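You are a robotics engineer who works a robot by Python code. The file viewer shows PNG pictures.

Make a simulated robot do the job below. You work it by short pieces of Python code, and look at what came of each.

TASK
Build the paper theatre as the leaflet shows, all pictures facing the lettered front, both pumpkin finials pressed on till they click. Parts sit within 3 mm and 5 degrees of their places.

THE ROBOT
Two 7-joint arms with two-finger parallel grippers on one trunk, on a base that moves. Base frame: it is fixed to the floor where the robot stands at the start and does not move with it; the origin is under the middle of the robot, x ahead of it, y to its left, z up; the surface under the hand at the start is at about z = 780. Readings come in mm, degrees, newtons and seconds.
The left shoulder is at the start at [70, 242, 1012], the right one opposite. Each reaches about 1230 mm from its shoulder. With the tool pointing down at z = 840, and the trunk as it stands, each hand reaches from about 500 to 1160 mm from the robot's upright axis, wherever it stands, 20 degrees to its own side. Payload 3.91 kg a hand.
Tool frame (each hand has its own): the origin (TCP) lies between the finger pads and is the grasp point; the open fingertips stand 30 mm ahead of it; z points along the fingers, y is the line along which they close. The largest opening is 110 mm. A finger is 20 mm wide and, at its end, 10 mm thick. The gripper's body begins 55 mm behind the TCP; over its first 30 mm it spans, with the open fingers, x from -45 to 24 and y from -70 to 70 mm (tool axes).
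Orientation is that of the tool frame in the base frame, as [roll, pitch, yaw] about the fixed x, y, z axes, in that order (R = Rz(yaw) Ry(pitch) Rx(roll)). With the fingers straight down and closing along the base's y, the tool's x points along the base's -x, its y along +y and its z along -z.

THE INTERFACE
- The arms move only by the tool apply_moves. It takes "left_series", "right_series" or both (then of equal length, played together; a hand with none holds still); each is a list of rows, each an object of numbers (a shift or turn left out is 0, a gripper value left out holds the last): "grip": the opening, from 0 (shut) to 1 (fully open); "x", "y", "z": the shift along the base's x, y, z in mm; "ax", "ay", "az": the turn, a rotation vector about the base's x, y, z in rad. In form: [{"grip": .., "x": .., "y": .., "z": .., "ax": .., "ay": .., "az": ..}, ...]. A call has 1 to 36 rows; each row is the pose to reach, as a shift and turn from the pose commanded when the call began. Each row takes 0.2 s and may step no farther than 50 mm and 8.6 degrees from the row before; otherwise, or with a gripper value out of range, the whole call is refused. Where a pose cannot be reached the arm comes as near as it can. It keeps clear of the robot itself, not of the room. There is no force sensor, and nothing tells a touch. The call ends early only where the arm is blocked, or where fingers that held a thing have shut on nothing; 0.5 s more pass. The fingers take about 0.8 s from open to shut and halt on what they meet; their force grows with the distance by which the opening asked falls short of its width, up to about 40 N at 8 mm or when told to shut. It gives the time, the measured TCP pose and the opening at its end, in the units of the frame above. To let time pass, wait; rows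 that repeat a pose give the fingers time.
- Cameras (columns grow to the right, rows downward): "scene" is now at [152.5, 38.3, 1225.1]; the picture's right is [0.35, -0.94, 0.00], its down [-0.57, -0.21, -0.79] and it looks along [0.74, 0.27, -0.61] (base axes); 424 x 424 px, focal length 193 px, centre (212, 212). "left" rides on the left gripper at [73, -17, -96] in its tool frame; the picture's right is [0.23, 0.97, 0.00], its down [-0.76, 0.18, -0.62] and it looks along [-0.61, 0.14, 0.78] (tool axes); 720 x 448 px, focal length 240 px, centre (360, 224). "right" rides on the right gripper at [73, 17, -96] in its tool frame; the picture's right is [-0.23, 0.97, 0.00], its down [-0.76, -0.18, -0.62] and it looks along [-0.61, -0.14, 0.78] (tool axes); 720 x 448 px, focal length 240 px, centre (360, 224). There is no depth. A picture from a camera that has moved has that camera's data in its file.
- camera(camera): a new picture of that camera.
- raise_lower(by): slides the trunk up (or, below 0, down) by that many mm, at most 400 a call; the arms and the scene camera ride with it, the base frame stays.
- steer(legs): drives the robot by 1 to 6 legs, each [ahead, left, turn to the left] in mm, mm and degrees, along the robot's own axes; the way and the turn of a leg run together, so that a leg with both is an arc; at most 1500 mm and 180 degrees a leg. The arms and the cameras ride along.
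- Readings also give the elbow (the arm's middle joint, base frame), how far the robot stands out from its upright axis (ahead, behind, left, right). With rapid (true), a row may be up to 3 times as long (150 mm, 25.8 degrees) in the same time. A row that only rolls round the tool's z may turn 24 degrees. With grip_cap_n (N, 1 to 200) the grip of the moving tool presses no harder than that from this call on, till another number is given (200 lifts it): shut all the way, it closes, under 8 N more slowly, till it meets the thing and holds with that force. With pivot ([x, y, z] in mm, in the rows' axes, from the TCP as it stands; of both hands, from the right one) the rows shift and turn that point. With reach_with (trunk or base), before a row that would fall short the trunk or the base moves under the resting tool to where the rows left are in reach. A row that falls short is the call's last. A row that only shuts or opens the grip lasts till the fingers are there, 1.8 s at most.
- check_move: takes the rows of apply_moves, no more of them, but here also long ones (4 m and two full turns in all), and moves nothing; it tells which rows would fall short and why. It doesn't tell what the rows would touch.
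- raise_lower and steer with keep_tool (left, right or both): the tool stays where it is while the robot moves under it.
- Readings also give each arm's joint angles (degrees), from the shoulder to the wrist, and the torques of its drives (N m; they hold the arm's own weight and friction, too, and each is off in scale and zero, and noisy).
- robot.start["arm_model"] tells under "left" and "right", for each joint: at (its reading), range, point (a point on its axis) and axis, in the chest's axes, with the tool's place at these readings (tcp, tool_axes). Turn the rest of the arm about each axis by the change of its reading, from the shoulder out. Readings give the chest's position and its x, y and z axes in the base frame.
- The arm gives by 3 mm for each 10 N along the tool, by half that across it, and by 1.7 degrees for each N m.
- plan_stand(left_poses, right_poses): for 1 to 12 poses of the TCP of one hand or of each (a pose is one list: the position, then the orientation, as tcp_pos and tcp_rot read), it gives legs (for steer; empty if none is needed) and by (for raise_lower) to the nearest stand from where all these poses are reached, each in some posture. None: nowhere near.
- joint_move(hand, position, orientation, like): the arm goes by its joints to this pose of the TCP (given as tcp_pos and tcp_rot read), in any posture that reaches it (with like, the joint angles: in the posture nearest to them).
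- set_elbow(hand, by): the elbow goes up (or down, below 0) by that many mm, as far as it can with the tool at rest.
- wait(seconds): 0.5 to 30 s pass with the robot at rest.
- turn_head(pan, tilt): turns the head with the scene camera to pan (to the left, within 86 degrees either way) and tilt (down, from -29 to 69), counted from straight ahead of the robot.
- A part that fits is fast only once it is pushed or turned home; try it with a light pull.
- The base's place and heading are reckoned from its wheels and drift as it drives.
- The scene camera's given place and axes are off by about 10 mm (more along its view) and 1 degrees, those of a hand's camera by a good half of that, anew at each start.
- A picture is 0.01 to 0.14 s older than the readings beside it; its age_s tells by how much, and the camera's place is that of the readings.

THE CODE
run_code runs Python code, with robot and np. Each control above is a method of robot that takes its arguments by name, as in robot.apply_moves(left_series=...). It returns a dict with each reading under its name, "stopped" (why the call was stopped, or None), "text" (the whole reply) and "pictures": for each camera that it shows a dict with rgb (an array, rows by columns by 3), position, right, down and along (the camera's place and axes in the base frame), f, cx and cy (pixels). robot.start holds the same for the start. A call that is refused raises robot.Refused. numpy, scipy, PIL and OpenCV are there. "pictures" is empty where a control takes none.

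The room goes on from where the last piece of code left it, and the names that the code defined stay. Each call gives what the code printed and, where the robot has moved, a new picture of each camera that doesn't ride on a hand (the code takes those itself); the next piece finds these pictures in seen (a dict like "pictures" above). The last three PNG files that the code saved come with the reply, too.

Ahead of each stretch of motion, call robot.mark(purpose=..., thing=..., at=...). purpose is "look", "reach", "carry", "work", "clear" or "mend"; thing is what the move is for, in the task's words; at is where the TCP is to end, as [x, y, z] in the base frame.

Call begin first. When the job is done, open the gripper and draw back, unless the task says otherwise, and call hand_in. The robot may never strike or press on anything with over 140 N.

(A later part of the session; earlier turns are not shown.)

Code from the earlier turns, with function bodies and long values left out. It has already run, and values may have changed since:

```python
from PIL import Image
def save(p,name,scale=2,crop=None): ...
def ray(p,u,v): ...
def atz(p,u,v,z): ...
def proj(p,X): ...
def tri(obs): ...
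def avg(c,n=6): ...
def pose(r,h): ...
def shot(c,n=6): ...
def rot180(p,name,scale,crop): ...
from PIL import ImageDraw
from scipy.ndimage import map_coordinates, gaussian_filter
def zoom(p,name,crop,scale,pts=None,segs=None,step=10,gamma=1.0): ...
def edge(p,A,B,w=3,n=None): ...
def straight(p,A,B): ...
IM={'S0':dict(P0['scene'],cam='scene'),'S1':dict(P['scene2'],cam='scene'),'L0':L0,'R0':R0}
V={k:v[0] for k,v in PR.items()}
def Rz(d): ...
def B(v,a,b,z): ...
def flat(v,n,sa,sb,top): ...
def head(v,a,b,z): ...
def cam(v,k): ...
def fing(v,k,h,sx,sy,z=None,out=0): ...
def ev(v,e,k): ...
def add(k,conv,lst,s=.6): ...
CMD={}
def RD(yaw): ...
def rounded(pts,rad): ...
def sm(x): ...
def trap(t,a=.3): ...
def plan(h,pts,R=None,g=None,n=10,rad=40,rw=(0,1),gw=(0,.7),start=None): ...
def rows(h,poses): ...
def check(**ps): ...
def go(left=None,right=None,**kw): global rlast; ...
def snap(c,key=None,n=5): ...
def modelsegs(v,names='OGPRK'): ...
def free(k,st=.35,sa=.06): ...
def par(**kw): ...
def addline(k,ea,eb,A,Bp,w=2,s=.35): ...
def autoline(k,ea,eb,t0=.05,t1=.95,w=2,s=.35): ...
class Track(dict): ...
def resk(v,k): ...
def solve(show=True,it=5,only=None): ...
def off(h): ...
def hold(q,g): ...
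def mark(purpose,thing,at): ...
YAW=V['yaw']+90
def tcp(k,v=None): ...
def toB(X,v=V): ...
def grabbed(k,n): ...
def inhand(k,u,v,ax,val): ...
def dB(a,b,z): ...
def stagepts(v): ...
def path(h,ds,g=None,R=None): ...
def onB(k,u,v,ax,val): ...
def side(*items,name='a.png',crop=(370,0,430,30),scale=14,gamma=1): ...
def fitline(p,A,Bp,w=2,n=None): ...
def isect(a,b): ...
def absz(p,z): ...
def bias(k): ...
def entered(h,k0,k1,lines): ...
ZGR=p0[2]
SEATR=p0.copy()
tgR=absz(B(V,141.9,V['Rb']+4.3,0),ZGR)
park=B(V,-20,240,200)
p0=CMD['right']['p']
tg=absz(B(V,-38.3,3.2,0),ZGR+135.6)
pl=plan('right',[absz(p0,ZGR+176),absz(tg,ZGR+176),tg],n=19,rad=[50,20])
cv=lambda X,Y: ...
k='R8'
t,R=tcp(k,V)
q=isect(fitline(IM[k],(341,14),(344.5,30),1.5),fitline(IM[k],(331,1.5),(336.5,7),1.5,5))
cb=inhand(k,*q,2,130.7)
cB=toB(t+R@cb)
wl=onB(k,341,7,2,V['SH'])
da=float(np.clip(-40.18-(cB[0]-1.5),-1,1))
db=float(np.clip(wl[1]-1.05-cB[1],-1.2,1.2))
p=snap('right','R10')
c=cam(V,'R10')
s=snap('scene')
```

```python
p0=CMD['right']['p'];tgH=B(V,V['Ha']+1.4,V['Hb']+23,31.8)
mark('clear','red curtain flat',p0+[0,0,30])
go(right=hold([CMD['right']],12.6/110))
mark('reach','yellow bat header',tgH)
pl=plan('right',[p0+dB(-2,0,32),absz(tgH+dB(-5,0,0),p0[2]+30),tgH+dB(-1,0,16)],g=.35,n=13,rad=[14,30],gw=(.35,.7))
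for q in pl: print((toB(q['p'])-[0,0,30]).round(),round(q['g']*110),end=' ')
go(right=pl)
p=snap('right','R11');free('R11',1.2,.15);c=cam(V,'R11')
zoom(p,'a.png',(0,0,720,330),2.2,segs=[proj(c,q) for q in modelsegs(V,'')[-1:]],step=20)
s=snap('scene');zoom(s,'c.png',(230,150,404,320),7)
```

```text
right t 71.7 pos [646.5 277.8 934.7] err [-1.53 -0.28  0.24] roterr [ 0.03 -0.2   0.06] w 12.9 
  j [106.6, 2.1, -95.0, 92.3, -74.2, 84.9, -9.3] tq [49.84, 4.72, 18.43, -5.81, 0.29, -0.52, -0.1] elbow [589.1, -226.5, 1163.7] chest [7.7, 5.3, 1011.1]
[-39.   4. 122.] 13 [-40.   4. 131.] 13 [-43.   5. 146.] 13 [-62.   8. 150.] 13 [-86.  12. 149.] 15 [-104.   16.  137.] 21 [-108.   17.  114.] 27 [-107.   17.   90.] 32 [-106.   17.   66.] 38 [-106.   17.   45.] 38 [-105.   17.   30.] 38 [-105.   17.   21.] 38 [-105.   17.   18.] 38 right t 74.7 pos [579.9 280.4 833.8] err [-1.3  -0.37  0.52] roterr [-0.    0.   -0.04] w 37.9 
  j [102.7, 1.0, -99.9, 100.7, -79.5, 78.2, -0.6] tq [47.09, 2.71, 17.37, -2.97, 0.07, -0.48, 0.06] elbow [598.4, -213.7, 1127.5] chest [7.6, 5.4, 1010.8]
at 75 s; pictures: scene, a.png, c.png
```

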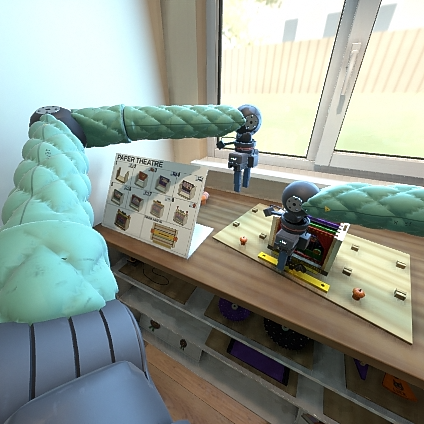

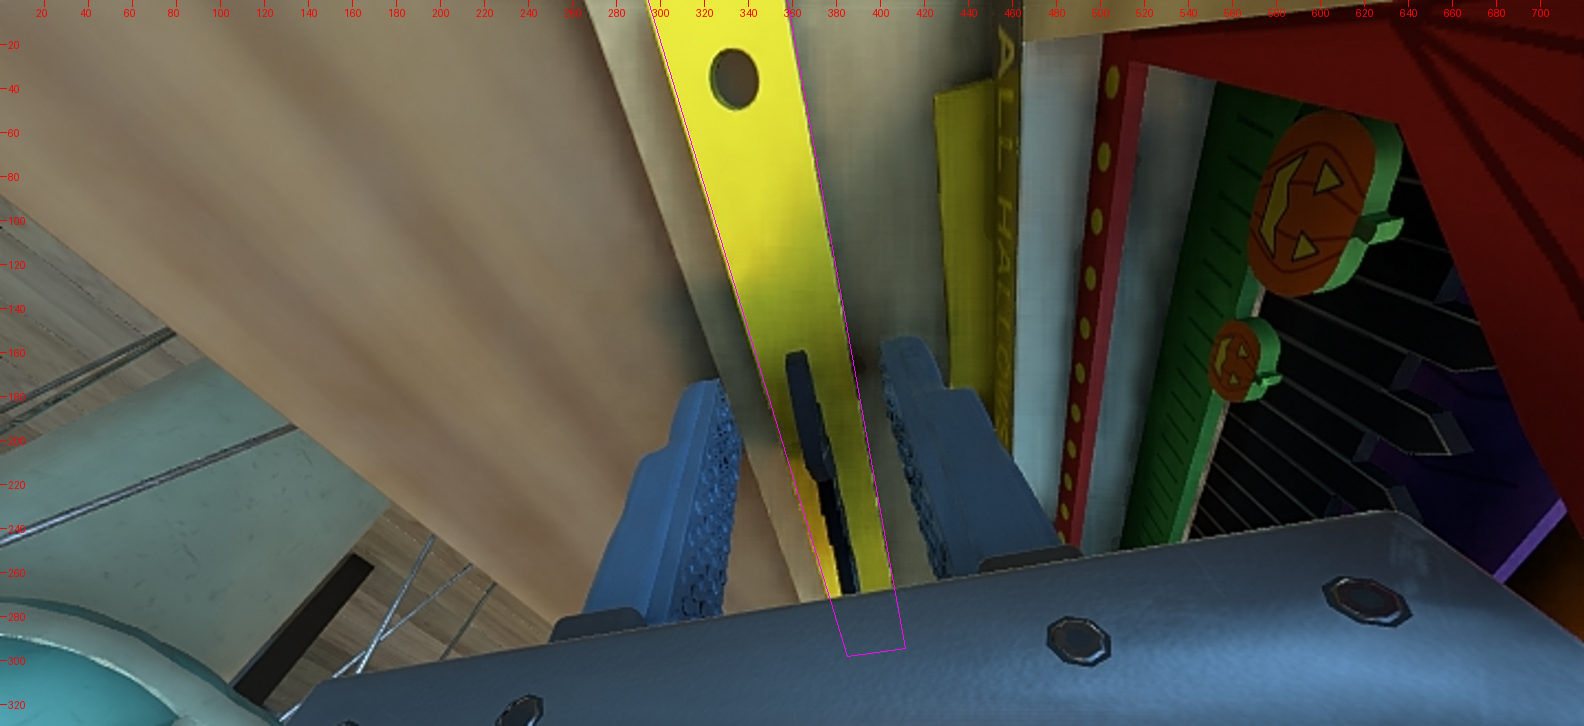

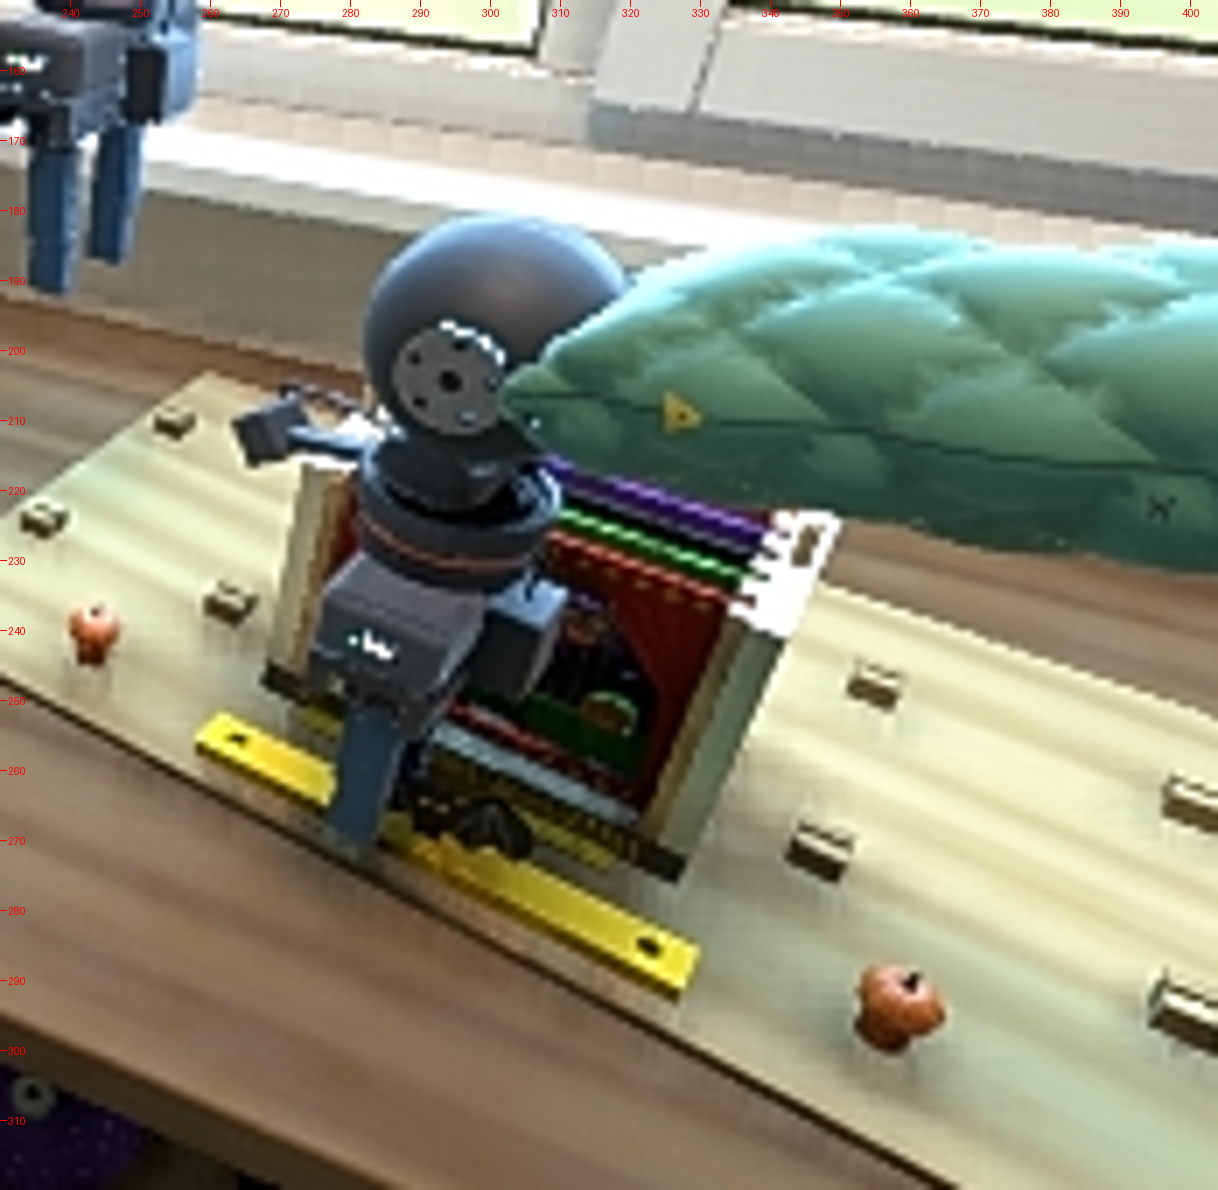

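```python
k='R11'
add(k,lambda X,Y:(X/2.2,Y/2.2),[("H(0,PB,HT)",734.5,79.5)],.6)
autoline(k,"H(-HW,95,HT)","H(-HW,-30,HT)",.05,.95,2.5);autoline(k,"H(HW,95,HT)","H(HW,-30,HT)",.05,.95,2.5)
autoline(k,"B(ba0,90,0)","B(ba0,20,0)",.05,.9,3);autoline(k,"B(-SD,70,18)","B(-SD,-10,18)",.05,.9,2.5)
solve(only=['R11','H']);bias(k)
t,R=tcp(k,V);print(toB(t),[(R.T@(head(V,0,b,0)-t)).round(2) for b in(-88,24,88)])
q=R.T@(head(V,0,24,0)-t)
pl=plan('right',[CMD['right']['p']+dB(float(np.clip(q[1]+.3,-2,2)),0,-float(np.clip(q[2]-32,14,17.5)))],g=.3,n=4,gw=(0,1))
go(right=pl+hold(pl,0),grip_cap_n=25)
p=snap('right','R12');free('R12',1.2,.15);c=cam(V,'R12')
zoom(p,'a.png',(0,0,720,330),2.2,segs=[proj(c,q) for q in modelsegs(V,'')[-1:]],step=20)
print(toB(CMD['right']['p']))
```

```text
Ha=-105.06±0.2 Hb=-6.38±0.2 Hy=-0.03±0.1 HL=103.14±0.2 HW=11.97±0.1 HT=9.49±0.4 R11_dx=0.30±0.6 R11_ax=0.02±0.1 R11_dy=0.49±0.6 R11_ay=-0.03±0.1 R11_dz=-0.55±0.6 R11_az=0.01±0.1
  out S0 F('O',-1,-1,0) [1.4 0.5]
rms 0.4983034845024985
R11 vis-cmd [-1.1  0.9 -0.3] [-0.07  0.02  0.05]
[-105.83486168   17.53268994   47.44894301] [array([-111.85,    1.2 ,   47.58]), array([ 0.15,  0.8 , 47.45]), array([64.15,  0.57, 47.37])]
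right t 76.6 pos [581.  281.8 818.7] err [-1.29  0.87  0.87] roterr [ 0.1   0.01 -0.04] w 22.9 
  j [101.7, 0.8, -100.7, 100.5, -80.6, 77.5, -0.5] tq [47.05, 3.2, 18.48, -3.87, 0.28, -0.25, 0.01] elbow [604.7, -213.0, 1113.6] chest [7.4, 5.3, 1010.8]
[-103.58912924   16.62110538   32.33145371]
at 77 s; pictures: scene, a.png
```

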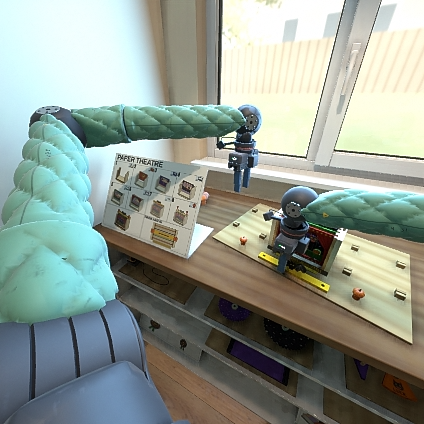

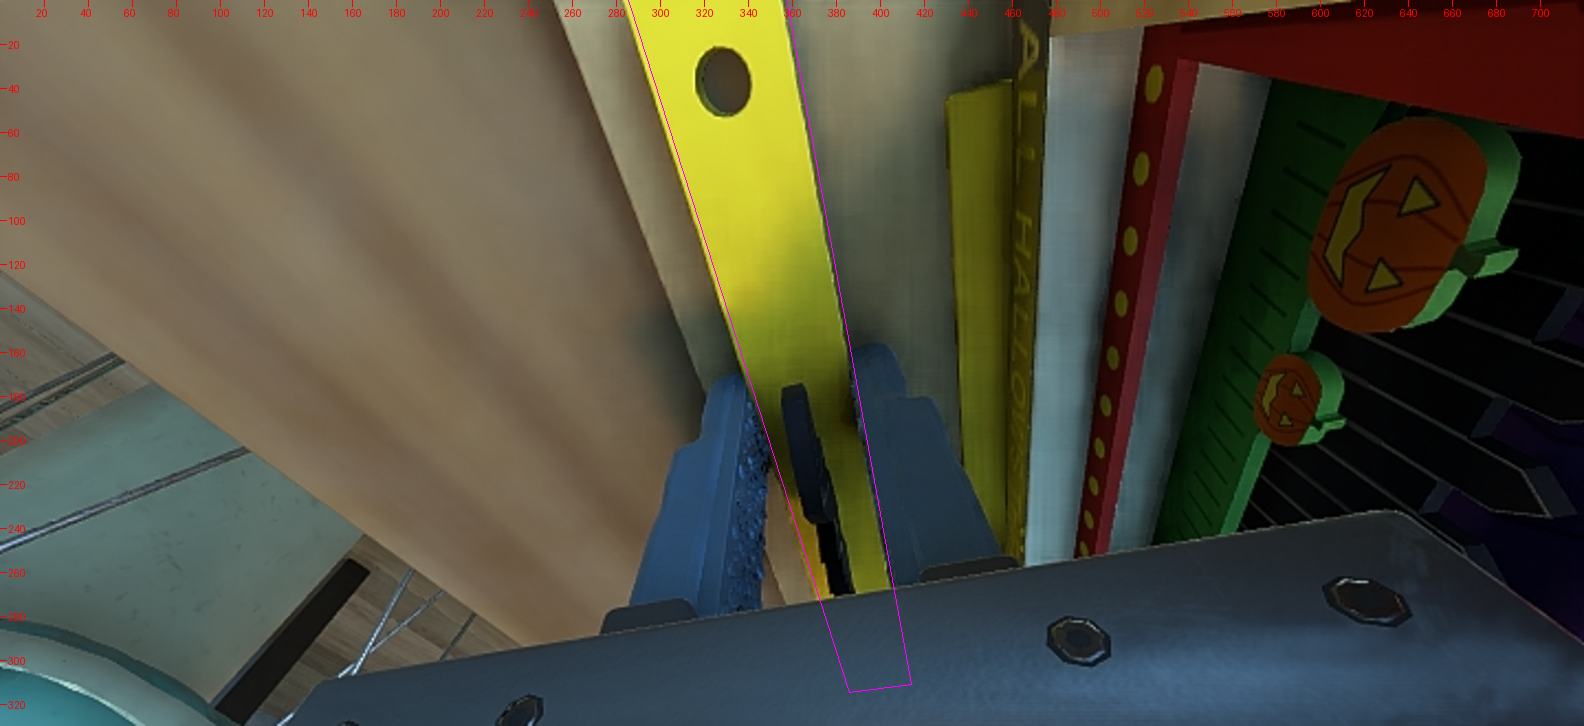

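```python
p0=CMD['right']['p'];ZHD=p0[2];tg=absz(B(V,1.5,23.0,0),ZHD+156)
pl=plan('right',[absz(p0+dB(-3,0,0),ZHD+182),absz(tg,ZHD+182),tg],n=16,rad=[45,18])
for q in pl: print((toB(q['p'])-[0,0,32]).round(),end=' ')
mark('carry','yellow bat header',absz(tg,ZHD+133))
go(right=pl)
p=snap('right','R13');free('R13',1.2,.15);c=cam(V,'R13')
zoom(p,'a.png',(130,0,620,310),3.2,pts=proj(c,stagepts(V)))
side(IM['R12'],IM['R13'],crop=(300,10,360,65),gamma=.8,name='b.png')
s=snap('scene');zoom(s,'c.png',(250,150,400,290),8)
```

```text
[-104.   17.    3.] [-104.   17.   11.] [-104.   17.   25.] [-104.   17.   44.] [-105.   17.   68.] [-105.   17.   94.] [-106.   17.  120.] [-105.   17.  146.] [-96.  17. 170.] [-73.  19. 181.] [-47.  20. 182.] [-23.  22. 182.] [ -4.  23. 179.] [  1.  23. 167.] [  1.  23. 159.] [  1.  23. 156.] right t 80.2 pos [684.1 301.3 974.7] err [-1.25 -1.16  0.87] roterr [0.07 0.21 0.16] w 22.9 
  j [107.9, -0.9, -93.6, 83.6, -72.1, 87.9, -14.5] tq [46.61, 4.65, 16.95, -5.58, 0.21, -0.4, -0.14] elbow [588.8, -198.3, 1176.9] chest [7.8, 5.6, 1011.1]
at 80 s; pictures: scene, t.png, b.png, c.png
```

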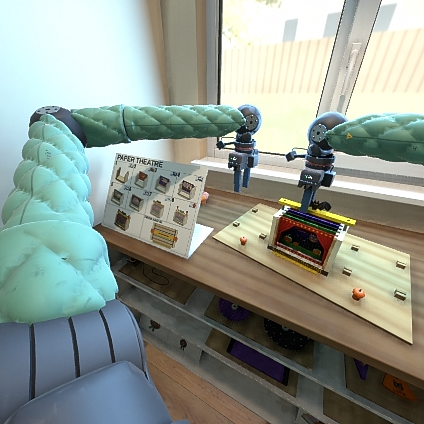

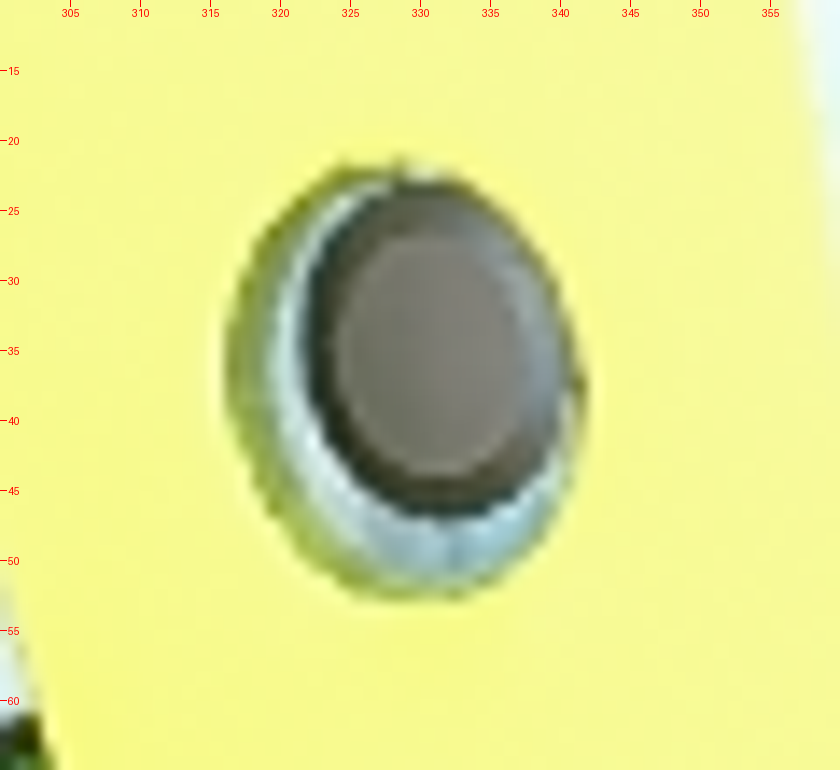

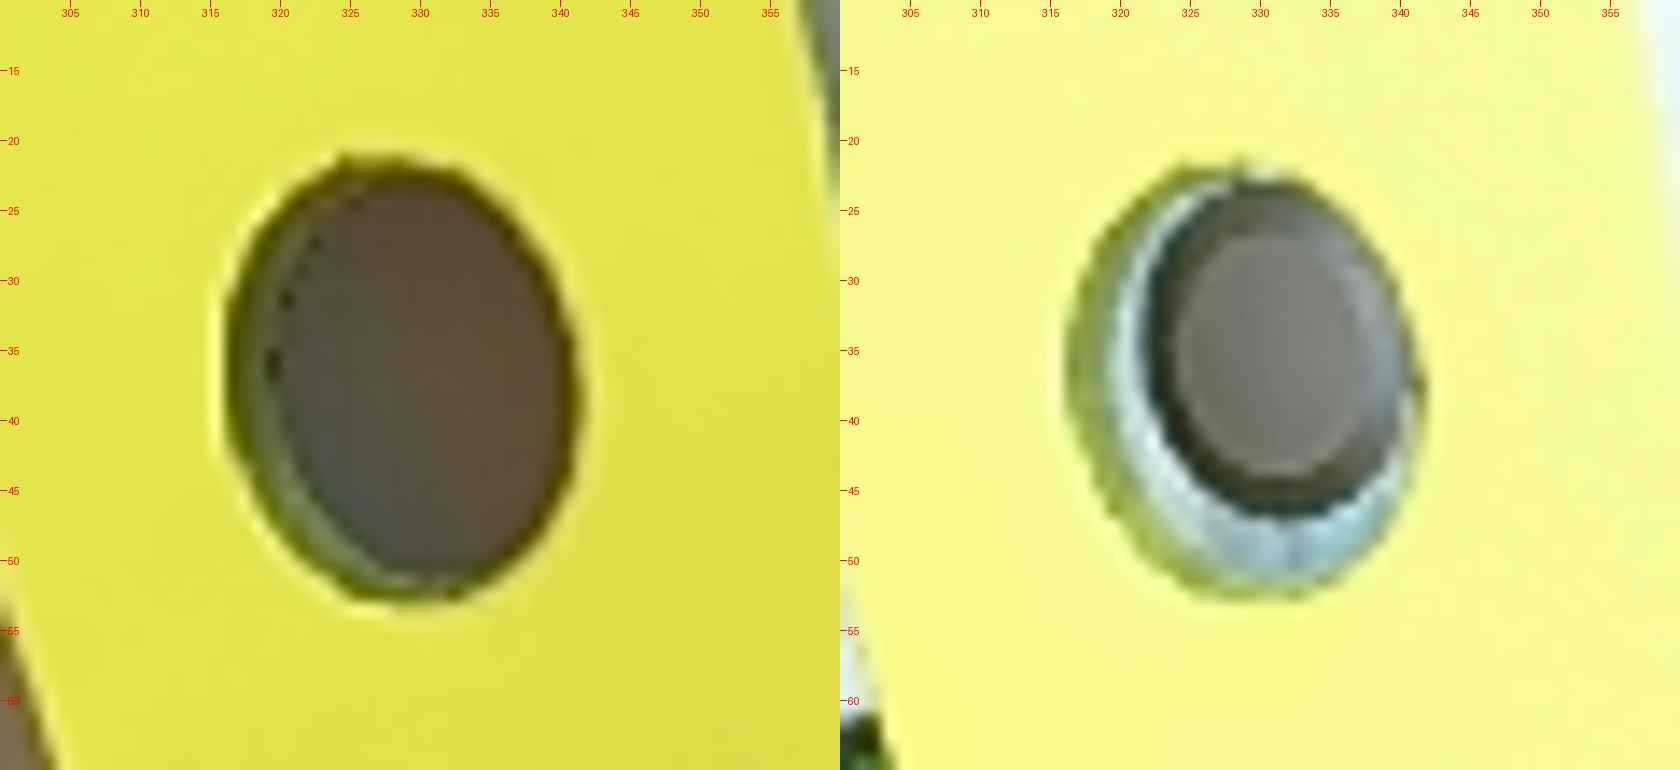

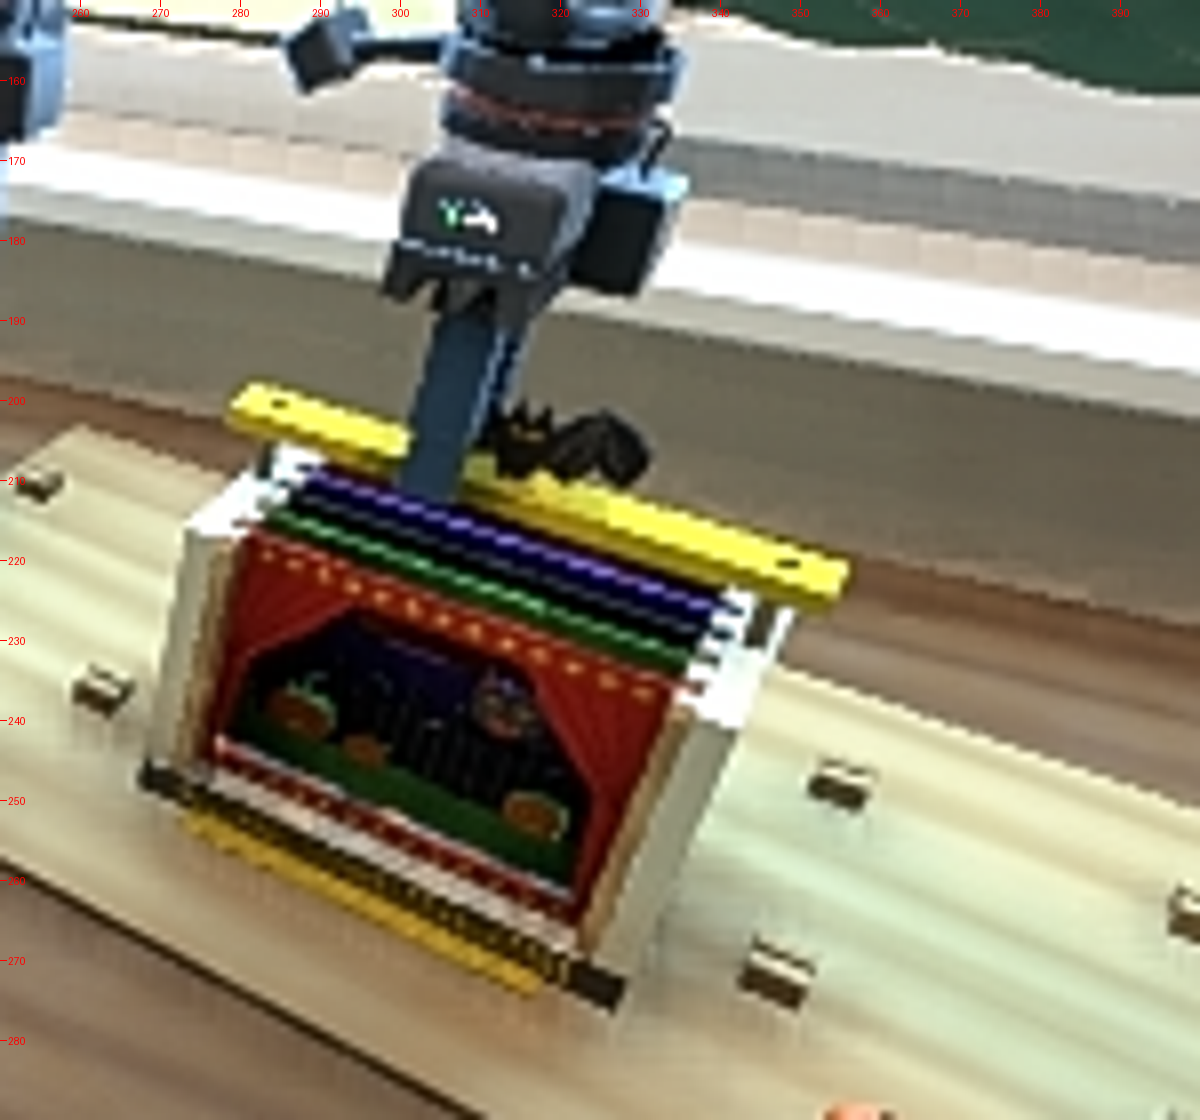

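```python
k='R13'
add(k,lambda X,Y:(X,Y),[("B(0,PB,PH)",330.8,35.4)],.4)
autoline(k,"B(ba0,80,0)","B(ba0,-200,0)",.05,.9,3)
autoline(k,"B(ba1,0,0)","B(ba1,-220,0)",.05,.9,3)
autoline(k,"B(-SD,WI,SH)","B(-15,WI,SH)",.05,.9,3)
solve(only=['R13','P']);bias(k)
t,R=tcp(k,V);zt=32.3-9.5
hc=inhand(k,328.9,37.4,2,zt);print('hole',hc,toB(t+R@hc),'peg',onB(k,330.8,35.4,2,V['PH']))
print('hole dia',inhand(k,316,35.5,2,zt)-inhand(k,341.7,38.5,2,zt),'peg dia',onB(k,321.3,34,2,150)-onB(k,340.3,36.5,2,150),'top',onB(k,324,34,2,152.6)-onB(k,337.7,36.5,2,152.6))
for sy in(-1,1):
    A,Bp=[proj(cam(V,k),t+R@[x,sy*12-.3,zt]) for x in(68,15)]
    e=edge(IM[k],A,Bp,3,5);print([toB(t+R@inhand(k,q[0],q[1],2,zt))[:2].round(2) for q in e])
zoom(IM[k],'a.png',(130,0,620,310),3.2,pts=proj(cam(V,k),stagepts(V)))
```

```text
noisy R13 B(-SD,WI,SH) B(-15,WI,SH) 0.35684012969825696
PB=88.18±0.1 PH=152.66±0.5 Pa=150.96±0.4 Pb=-0.23±0.3 Py=0.08±0.2 Pl=-0.10±0.2 R13_dx=1.07±0.5 R13_ax=-0.01±0.1 R13_dy=0.40±0.5 R13_ay=-0.04±0.1 R13_dz=0.05±0.6 R13_az=0.05±0.1
  out S0 F('O',-1,-1,0) [1.4 0.5]
rms 0.4975753605994568
R13 vis-cmd [-1.4  0.2  0.9] [-0.04  0.15  0.11]
hole [64.44425783  0.09629967 22.8       ] [  0.35621027  87.60821441 166.35643304] peg [-3.0000e-02  8.8120e+01  1.5266e+02]
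hole dia [ 3.02107952 -8.92863197  0.        ] peg dia [-7.5   2.66  0.  ] top [-5.24  2.1   0.  ]
[array([-11.86,  91.2 ]), array([-11.81,  80.81]), array([-11.76,  68.82]), array([-11.86,  54.81]), array([-11.79,  38.24])]
[array([12.2 , 91.11]), array([12.37, 80.79]), array([12.46, 68.83]), array([12.49, 54.8 ]), array([12.3 , 38.11])]
at 80 s; pictures: a.png
```

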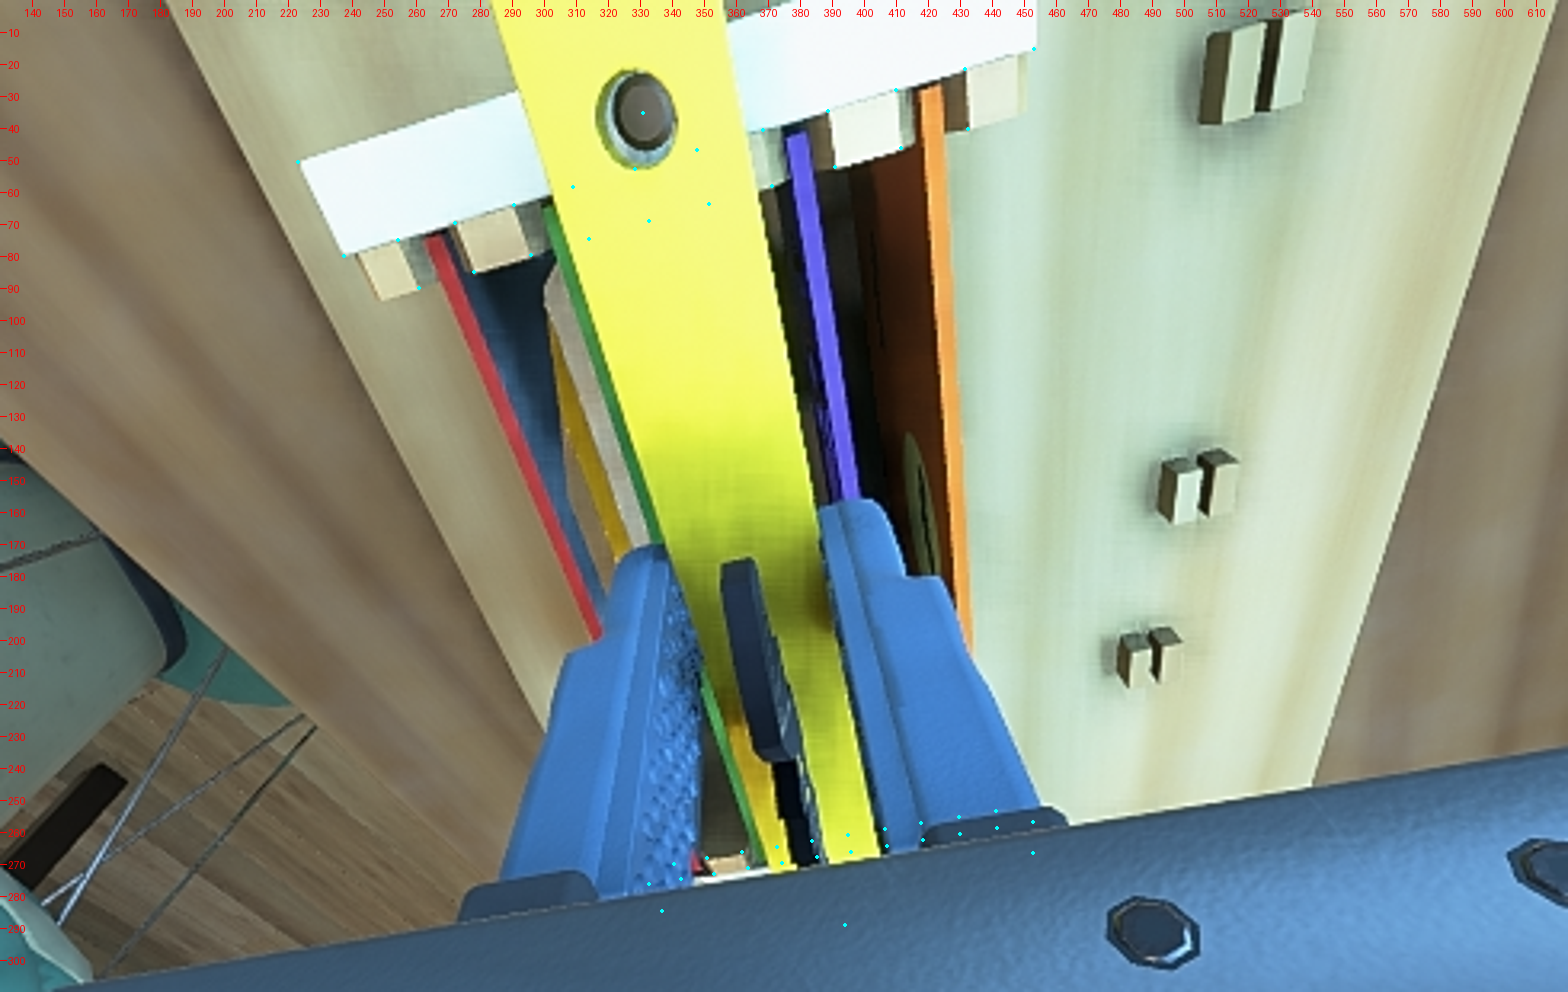

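```python
go(right=path('right',[(-.4,.45,-1.2),(-.4,.45,-4),(-.4,.45,-7.5),(-.4,.45,-10)]))
if entered('right','R13','R14',[((326,52.6),(333,52.6)),((287,6),(330,145))]):
    go(right=path('right',[(0,0,-3),(0,0,-8),(0,0,-12),(0,0,-13.3)]))
p=snap('right','R15');free('R15',1.2,.15);c=cam(V,'R15')
zoom(p,'a.png',(130,0,620,310),3.2,pts=proj(c,stagepts(V)))
s=snap('scene');zoom(s,'c.png',(250,150,400,290),8)
```

```text
right t 81.3 pos [683.7 303.2 965.3] err [-1.19  0.35  1.47] roterr [0.06 0.31 0.16] w 22.9 
  j [107.4, -1.0, -94.0, 83.9, -72.6, 87.4, -14.3] tq [49.4, 5.01, 17.22, -5.19, 0.12, -0.18, -0.21] elbow [586.7, -198.5, 1172.5] chest [7.9, 5.6, 1011.1]
edge shifts [0.6  0.08] dz -0.95 rot 0.06
right t 82.6 pos [683.8 302.3 952.5] err [-1.09 -0.55  1.97] roterr [0.07 0.21 0.16] w 22.9 
  j [106.7, -0.9, -94.6, 84.3, -73.3, 86.7, -14.0] tq [48.45, 4.63, 20.0, -6.17, 0.24, -0.17, 0.09] elbow [589.9, -196.9, 1166.1] chest [7.7, 5.5, 1011.2]
at 83 s; pictures: scene, a.png, c.png
```

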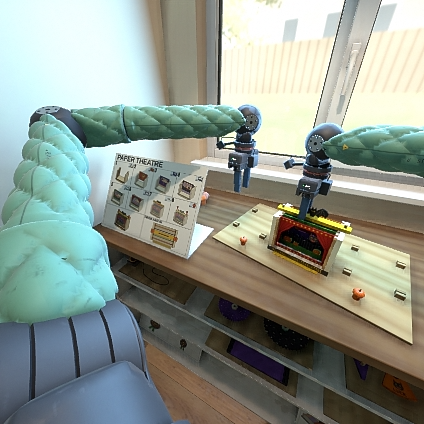

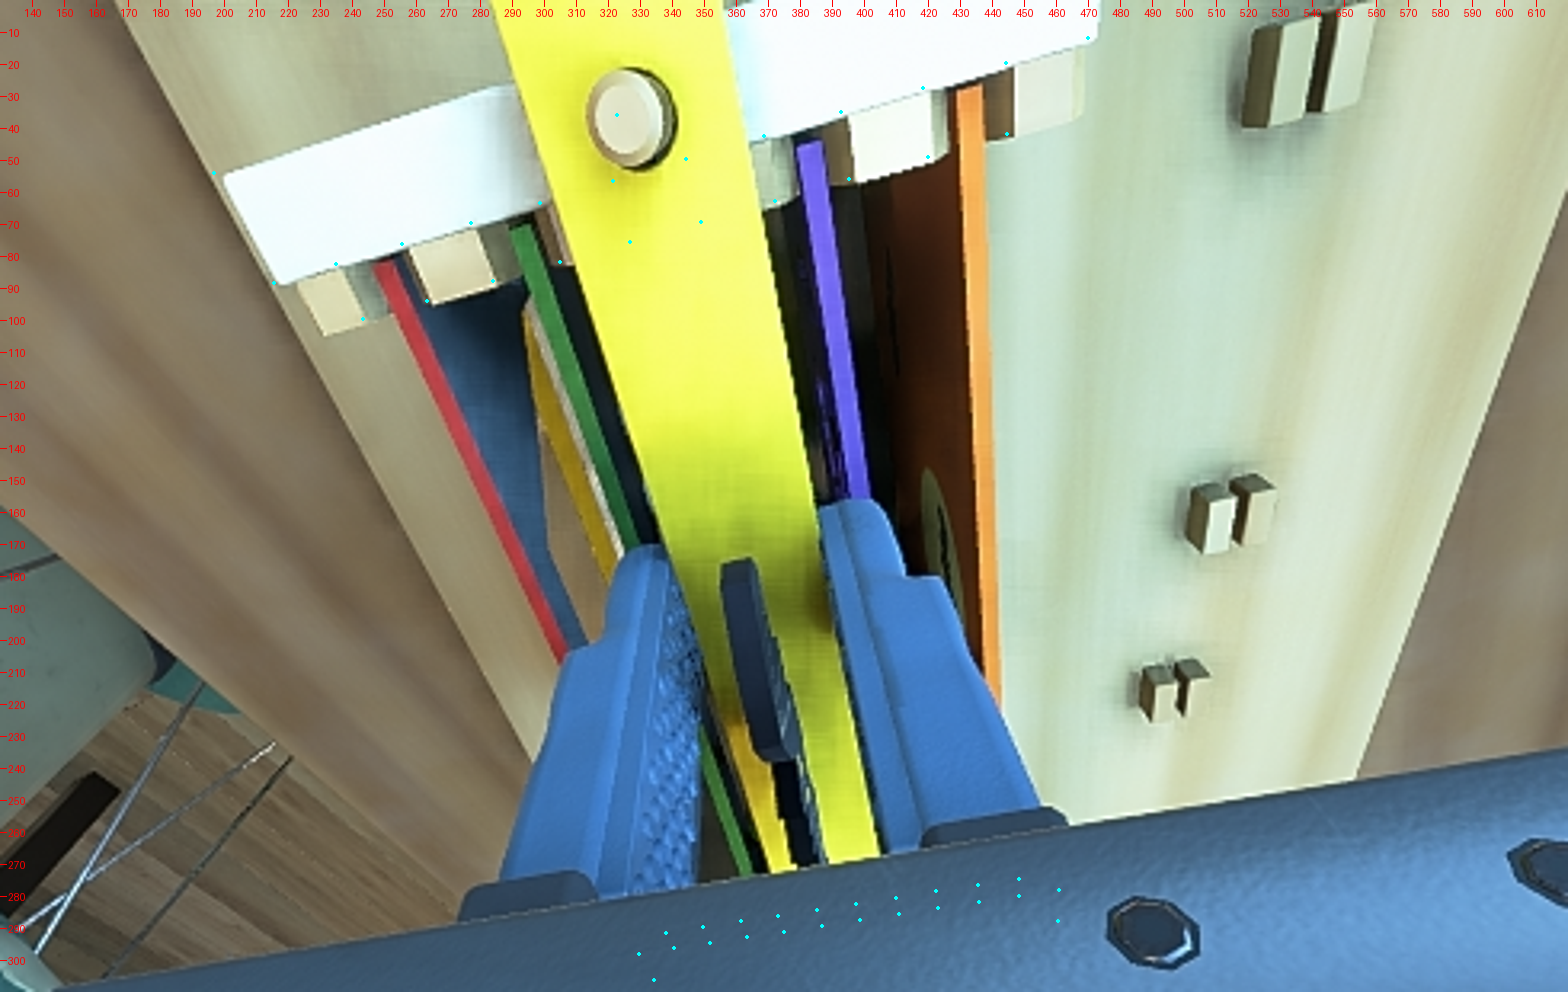

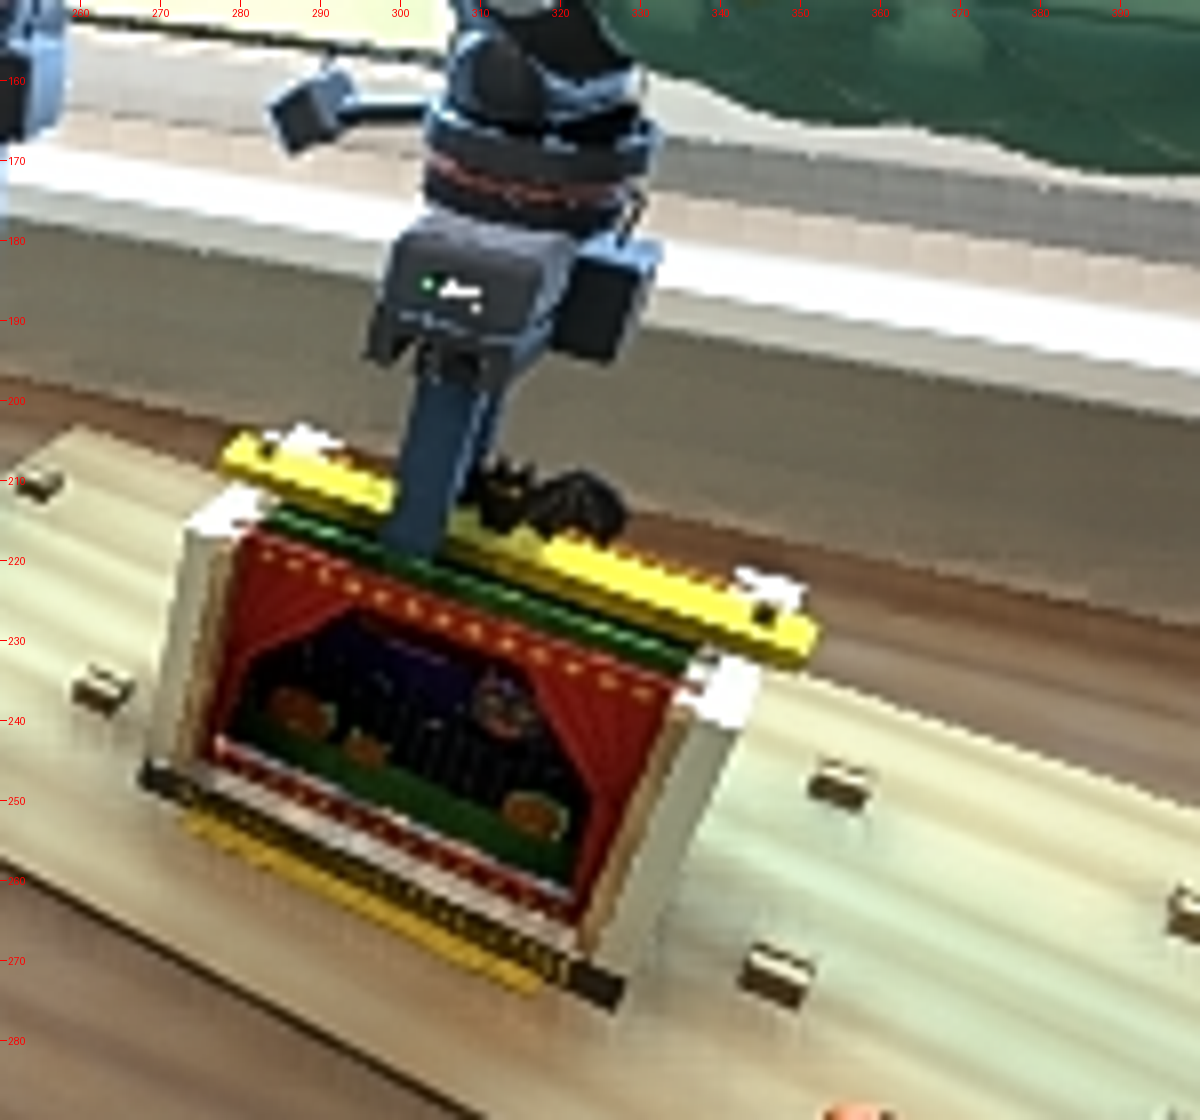

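```python
def rect(k,ctr,z,half=22,res=10):
    g=np.arange(-half,half,1/res)+.5/res
    bb,aa=np.meshgrid(-g,-g)
    X=np.array([V['X'],V['Y'],V['Z']])+np.stack([aa+ctr[0],bb+ctr[1],0*aa+z],-1)@Rz(V['yaw']).T
    q=proj(cam(V,k),X);img=np.asarray(IM[k]['rgb'],float)
    o=np.stack([map_coordinates(img[...,ch],[q[...,1]-.5,q[...,0]-.5],order=3,mode='nearest') for ch in range(3)],-1)
    im=Image.fromarray(np.clip(o,0,255).astype(np.uint8));d=ImageDraw.Draw(im);m=half*res
    for r_ in(13,): d.ellipse([m-r_*res,m-r_*res,m+r_*res,m+r_*res],outline='cyan')
    d.line([m-8,m,m+8,m],fill='cyan');d.line([m,m-8,m,m+8],fill='cyan');return im
def tile(ims,name,cols):
    w,h=ims[0].size;o=Image.new('RGB',(w*cols,h*((len(ims)+cols-1)//cols)))
    for i,im in enumerate(ims): o.paste(im,(i%cols*w,i//cols*h))
    o.save(name)
cL=(V['pLa'],V['pLb']);cR=(V['pRa'],V['pRb']);print(cL,cR,V['pz'])
tile([rect('L1',cL,20),rect('L2',cL,20),rect('R1',cR,20),rect('R2',cR,20)],'a.png',4)
add('L12',lambda X,Y:(X/2.2,Y/2.2),[("H(0,PB,HT)",215,420),("B(ba1,bb1,0)",1123,93),("B(-SD,SW,SH)",13,650.5),("B(SD,SW,0)",583,452),("B(-SD,SW,0)",343,406)],.6)
add('R7',lambda X,Y:(X/2.2,Y/2.2),[("H(0,-PB,HT)",36,174),("B(ba1,bb0,0)",1024,414),("B(ba0,bb0,0)",380,543.5),("B(SD,-SW,0)",461,32)],.6)
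solve(only=['p','L12','R7'])
def ring(c,r_,z): return np.array([B(V,c[0]+r_*np.cos(t),c[1]+r_*np.sin(t),z) for t in np.linspace(0,2*np.pi,40)])
ims=[]
for k,cc in(('L12',cL),('R7',cR),('S1',cR)):
    c=cam(V,k);u,v=proj(c,B(V,*cc,16)).astype(int);hw={'L12':40,'R7':32,'S1':16}[k]
    zoom(IM[k],'/tmp/t.jpg',(u-hw,v-hw,u+hw,v+hw),288/hw,segs=[proj(c,ring(cc,9,0))],pts=[proj(c,B(V,*cc,z)) for z in range(0,45,5)]);ims.append(Image.open('/tmp/t.jpg').copy())
tile(ims,'b.png',3)
```

```text
(np.float64(-90.11865185106211), np.float64(170.7263103828856)) (np.float64(-80.06073408892378), np.float64(-169.92812315405055)) 20.11631281916095
pLa=-90.14±0.4 pLb=170.78±0.5 pRa=-80.07±0.5 pRb=-169.85±0.4 pz=20.13±0.9 pit=20.09±0.1 L12_dx=0.07±0.5 L12_ax=0.01±0.1 L12_dy=-0.40±0.5 L12_ay=-0.02±0.1 L12_dz=-0.23±0.5 L12_az=-0.05±0.1 R7_dx=1.00±0.7 R7_ax=-0.04±0.1 R7_dy=-0.15±0.7 R7_ay=0.00±0.1 R7_dz=-0.28±0.7 R7_az=-0.05±0.1
  out S0 F('O',-1,-1,0) [1.4 0.5]
rms 0.4991833577367428
at 83 s; pictures: a.png, b.png
```

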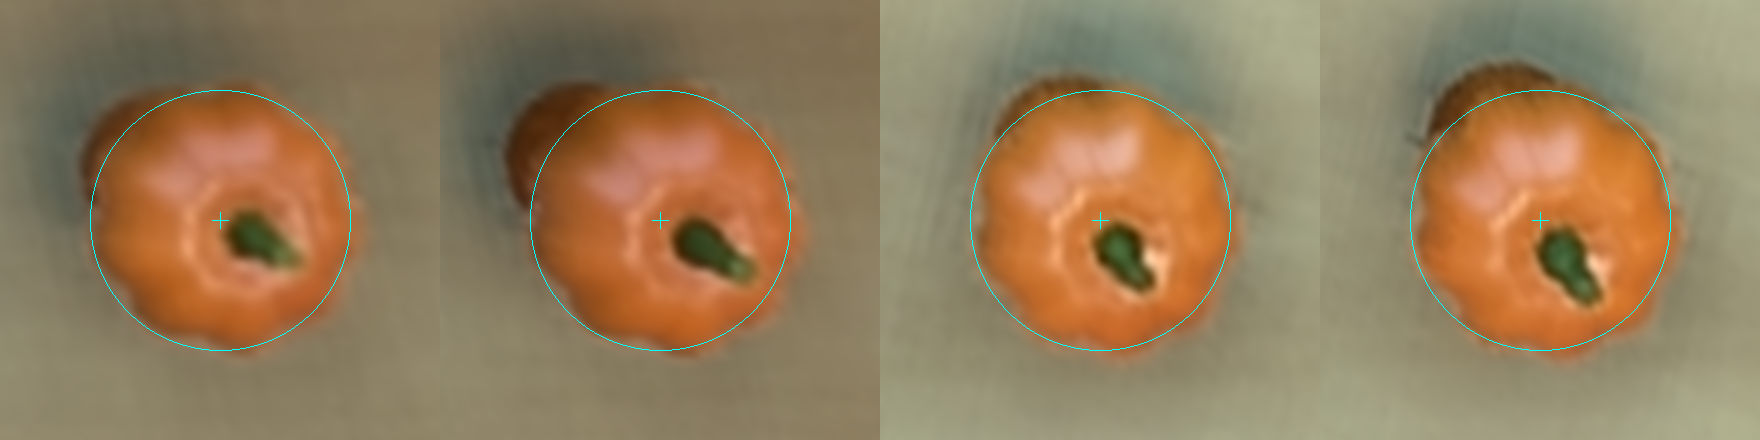

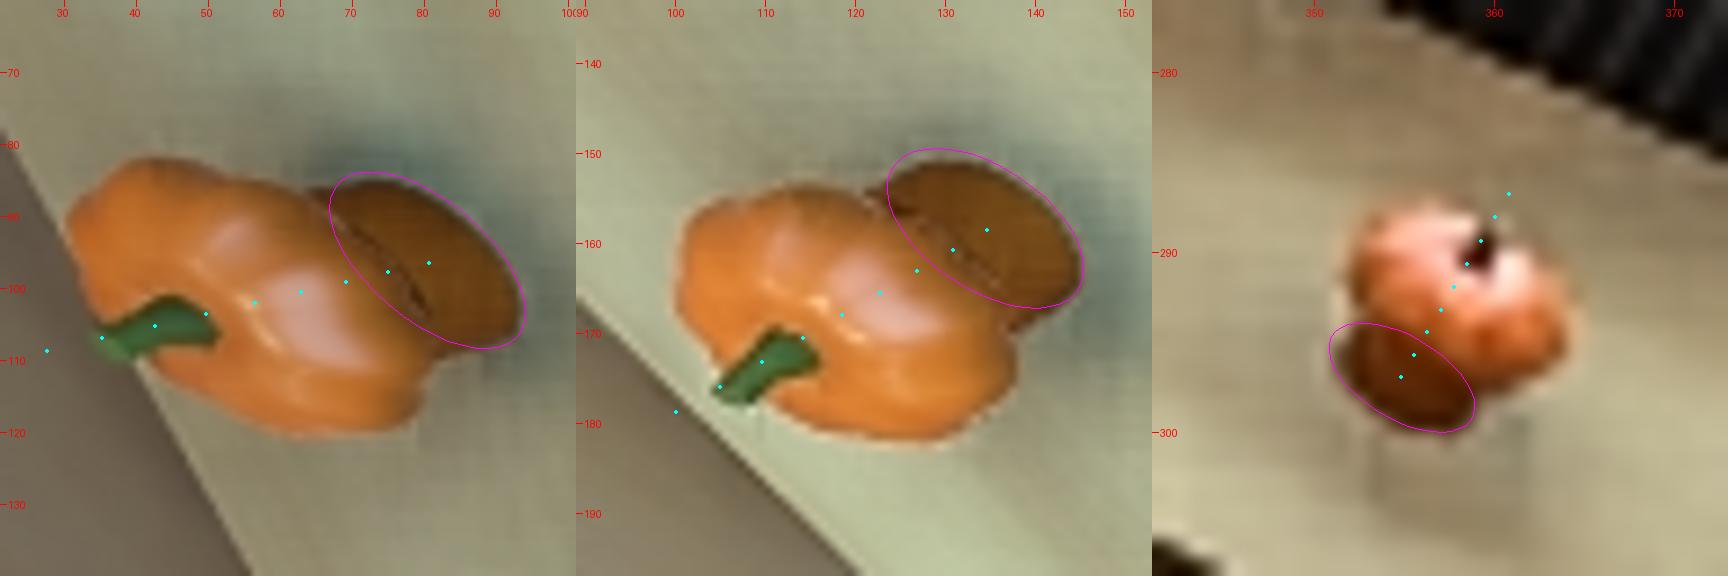

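```python
cR=np.array([V['pRa'],V['pRb']-.2]);cL=np.array([V['pLa'],V['pLb']-.5])
RP=RD(YAW-.3+45)
p0=CMD['right']['p'];tgP=B(V,cR[0]+1.3,cR[1]-.9,38.6)
mark('clear','yellow bat header',p0+[0,0,50])
go(right=hold([CMD['right']],36/110))
pl=plan('right',[p0+[0,0,58],absz(tgP,p0[2]+50),tgP+[0,0,28]],RP,g=.38,n=16,rad=[28,60],rw=(.2,.75),gw=(.3,.7))
for q in pl: print((toB(q['p'])-[0,0,30]).round(),q['R'].as_euler('xyz',degrees=True)[2].round(),end=' ')
check(right=pl)
mark('reach','right pumpkin finial',tgP)
go(right=pl)
p=snap('right','R16');free('R16',1.2,.15);c=cam(V,'R16')
zoom(p,'a.png',(0,0,720,330),2.2,segs=[proj(c,ring(cR,8.7,0)),proj(c,ring(cR,13,20))]+[proj(c,q) for q in modelsegs(V,'')[:1]],step=20)
zoom(p,'b.png',(300,100,440,220),9,segs=[proj(c,ring(cR,8.7,0)),proj(c,ring(cR,13,20))])
s=snap('scene');zoom(s,'c.png',(250,150,424,320),7)
```

```text
right t 83.4 pos [684.  302.5 952. ] err [-0.89 -0.35  1.47] roterr [-0.04  0.3   0.06] w 35.8 
  j [106.6, -1.0, -94.6, 84.2, -73.2, 86.7, -14.1] tq [49.09, 2.27, 18.74, -4.85, 0.05, -0.19, -0.06] elbow [589.9, -197.3, 1161.8] chest [7.8, 5.5, 1011.1]
[  1.  23. 139.] 98.0 [  1.  23. 149.] 98.0 [  1.  23. 167.] 98.0 [ -3.  14. 188.] 99.0 [-15. -16. 191.] 104.0 [-28. -47. 190.] 110.0 [-41. -79. 189.] 117.0 [ -54. -111.  187.] 123.0 [ -67. -142.  182.] 129.0 [ -76. -165.  159.] 136.0 [ -79. -171.  126.] 141.0 [ -79. -171.   94.] 143.0 [ -79. -171.   69.] 143.0 [ -79. -171.   51.] 143.0 [ -79. -171.   40.] 143.0 [ -79. -171.   37.] 143.0 every row is in reach
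right t 86.8 pos [632.6  99.4 852. ] err [-1.37  0.52 -0.14] roterr [-0.24  0.18 -0.14] w 42.0 
  j [98.9, 20.9, -95.4, 111.1, -83.4, 85.0, -53.4] tq [47.68, 0.59, 17.29, -3.06, 0.08, -0.45, -0.09] elbow [582.8, -402.3, 1090.3] chest [8.7, 4.2, 1011.4]
at 87 s; pictures: scene, a.png, b.png, c.png
```

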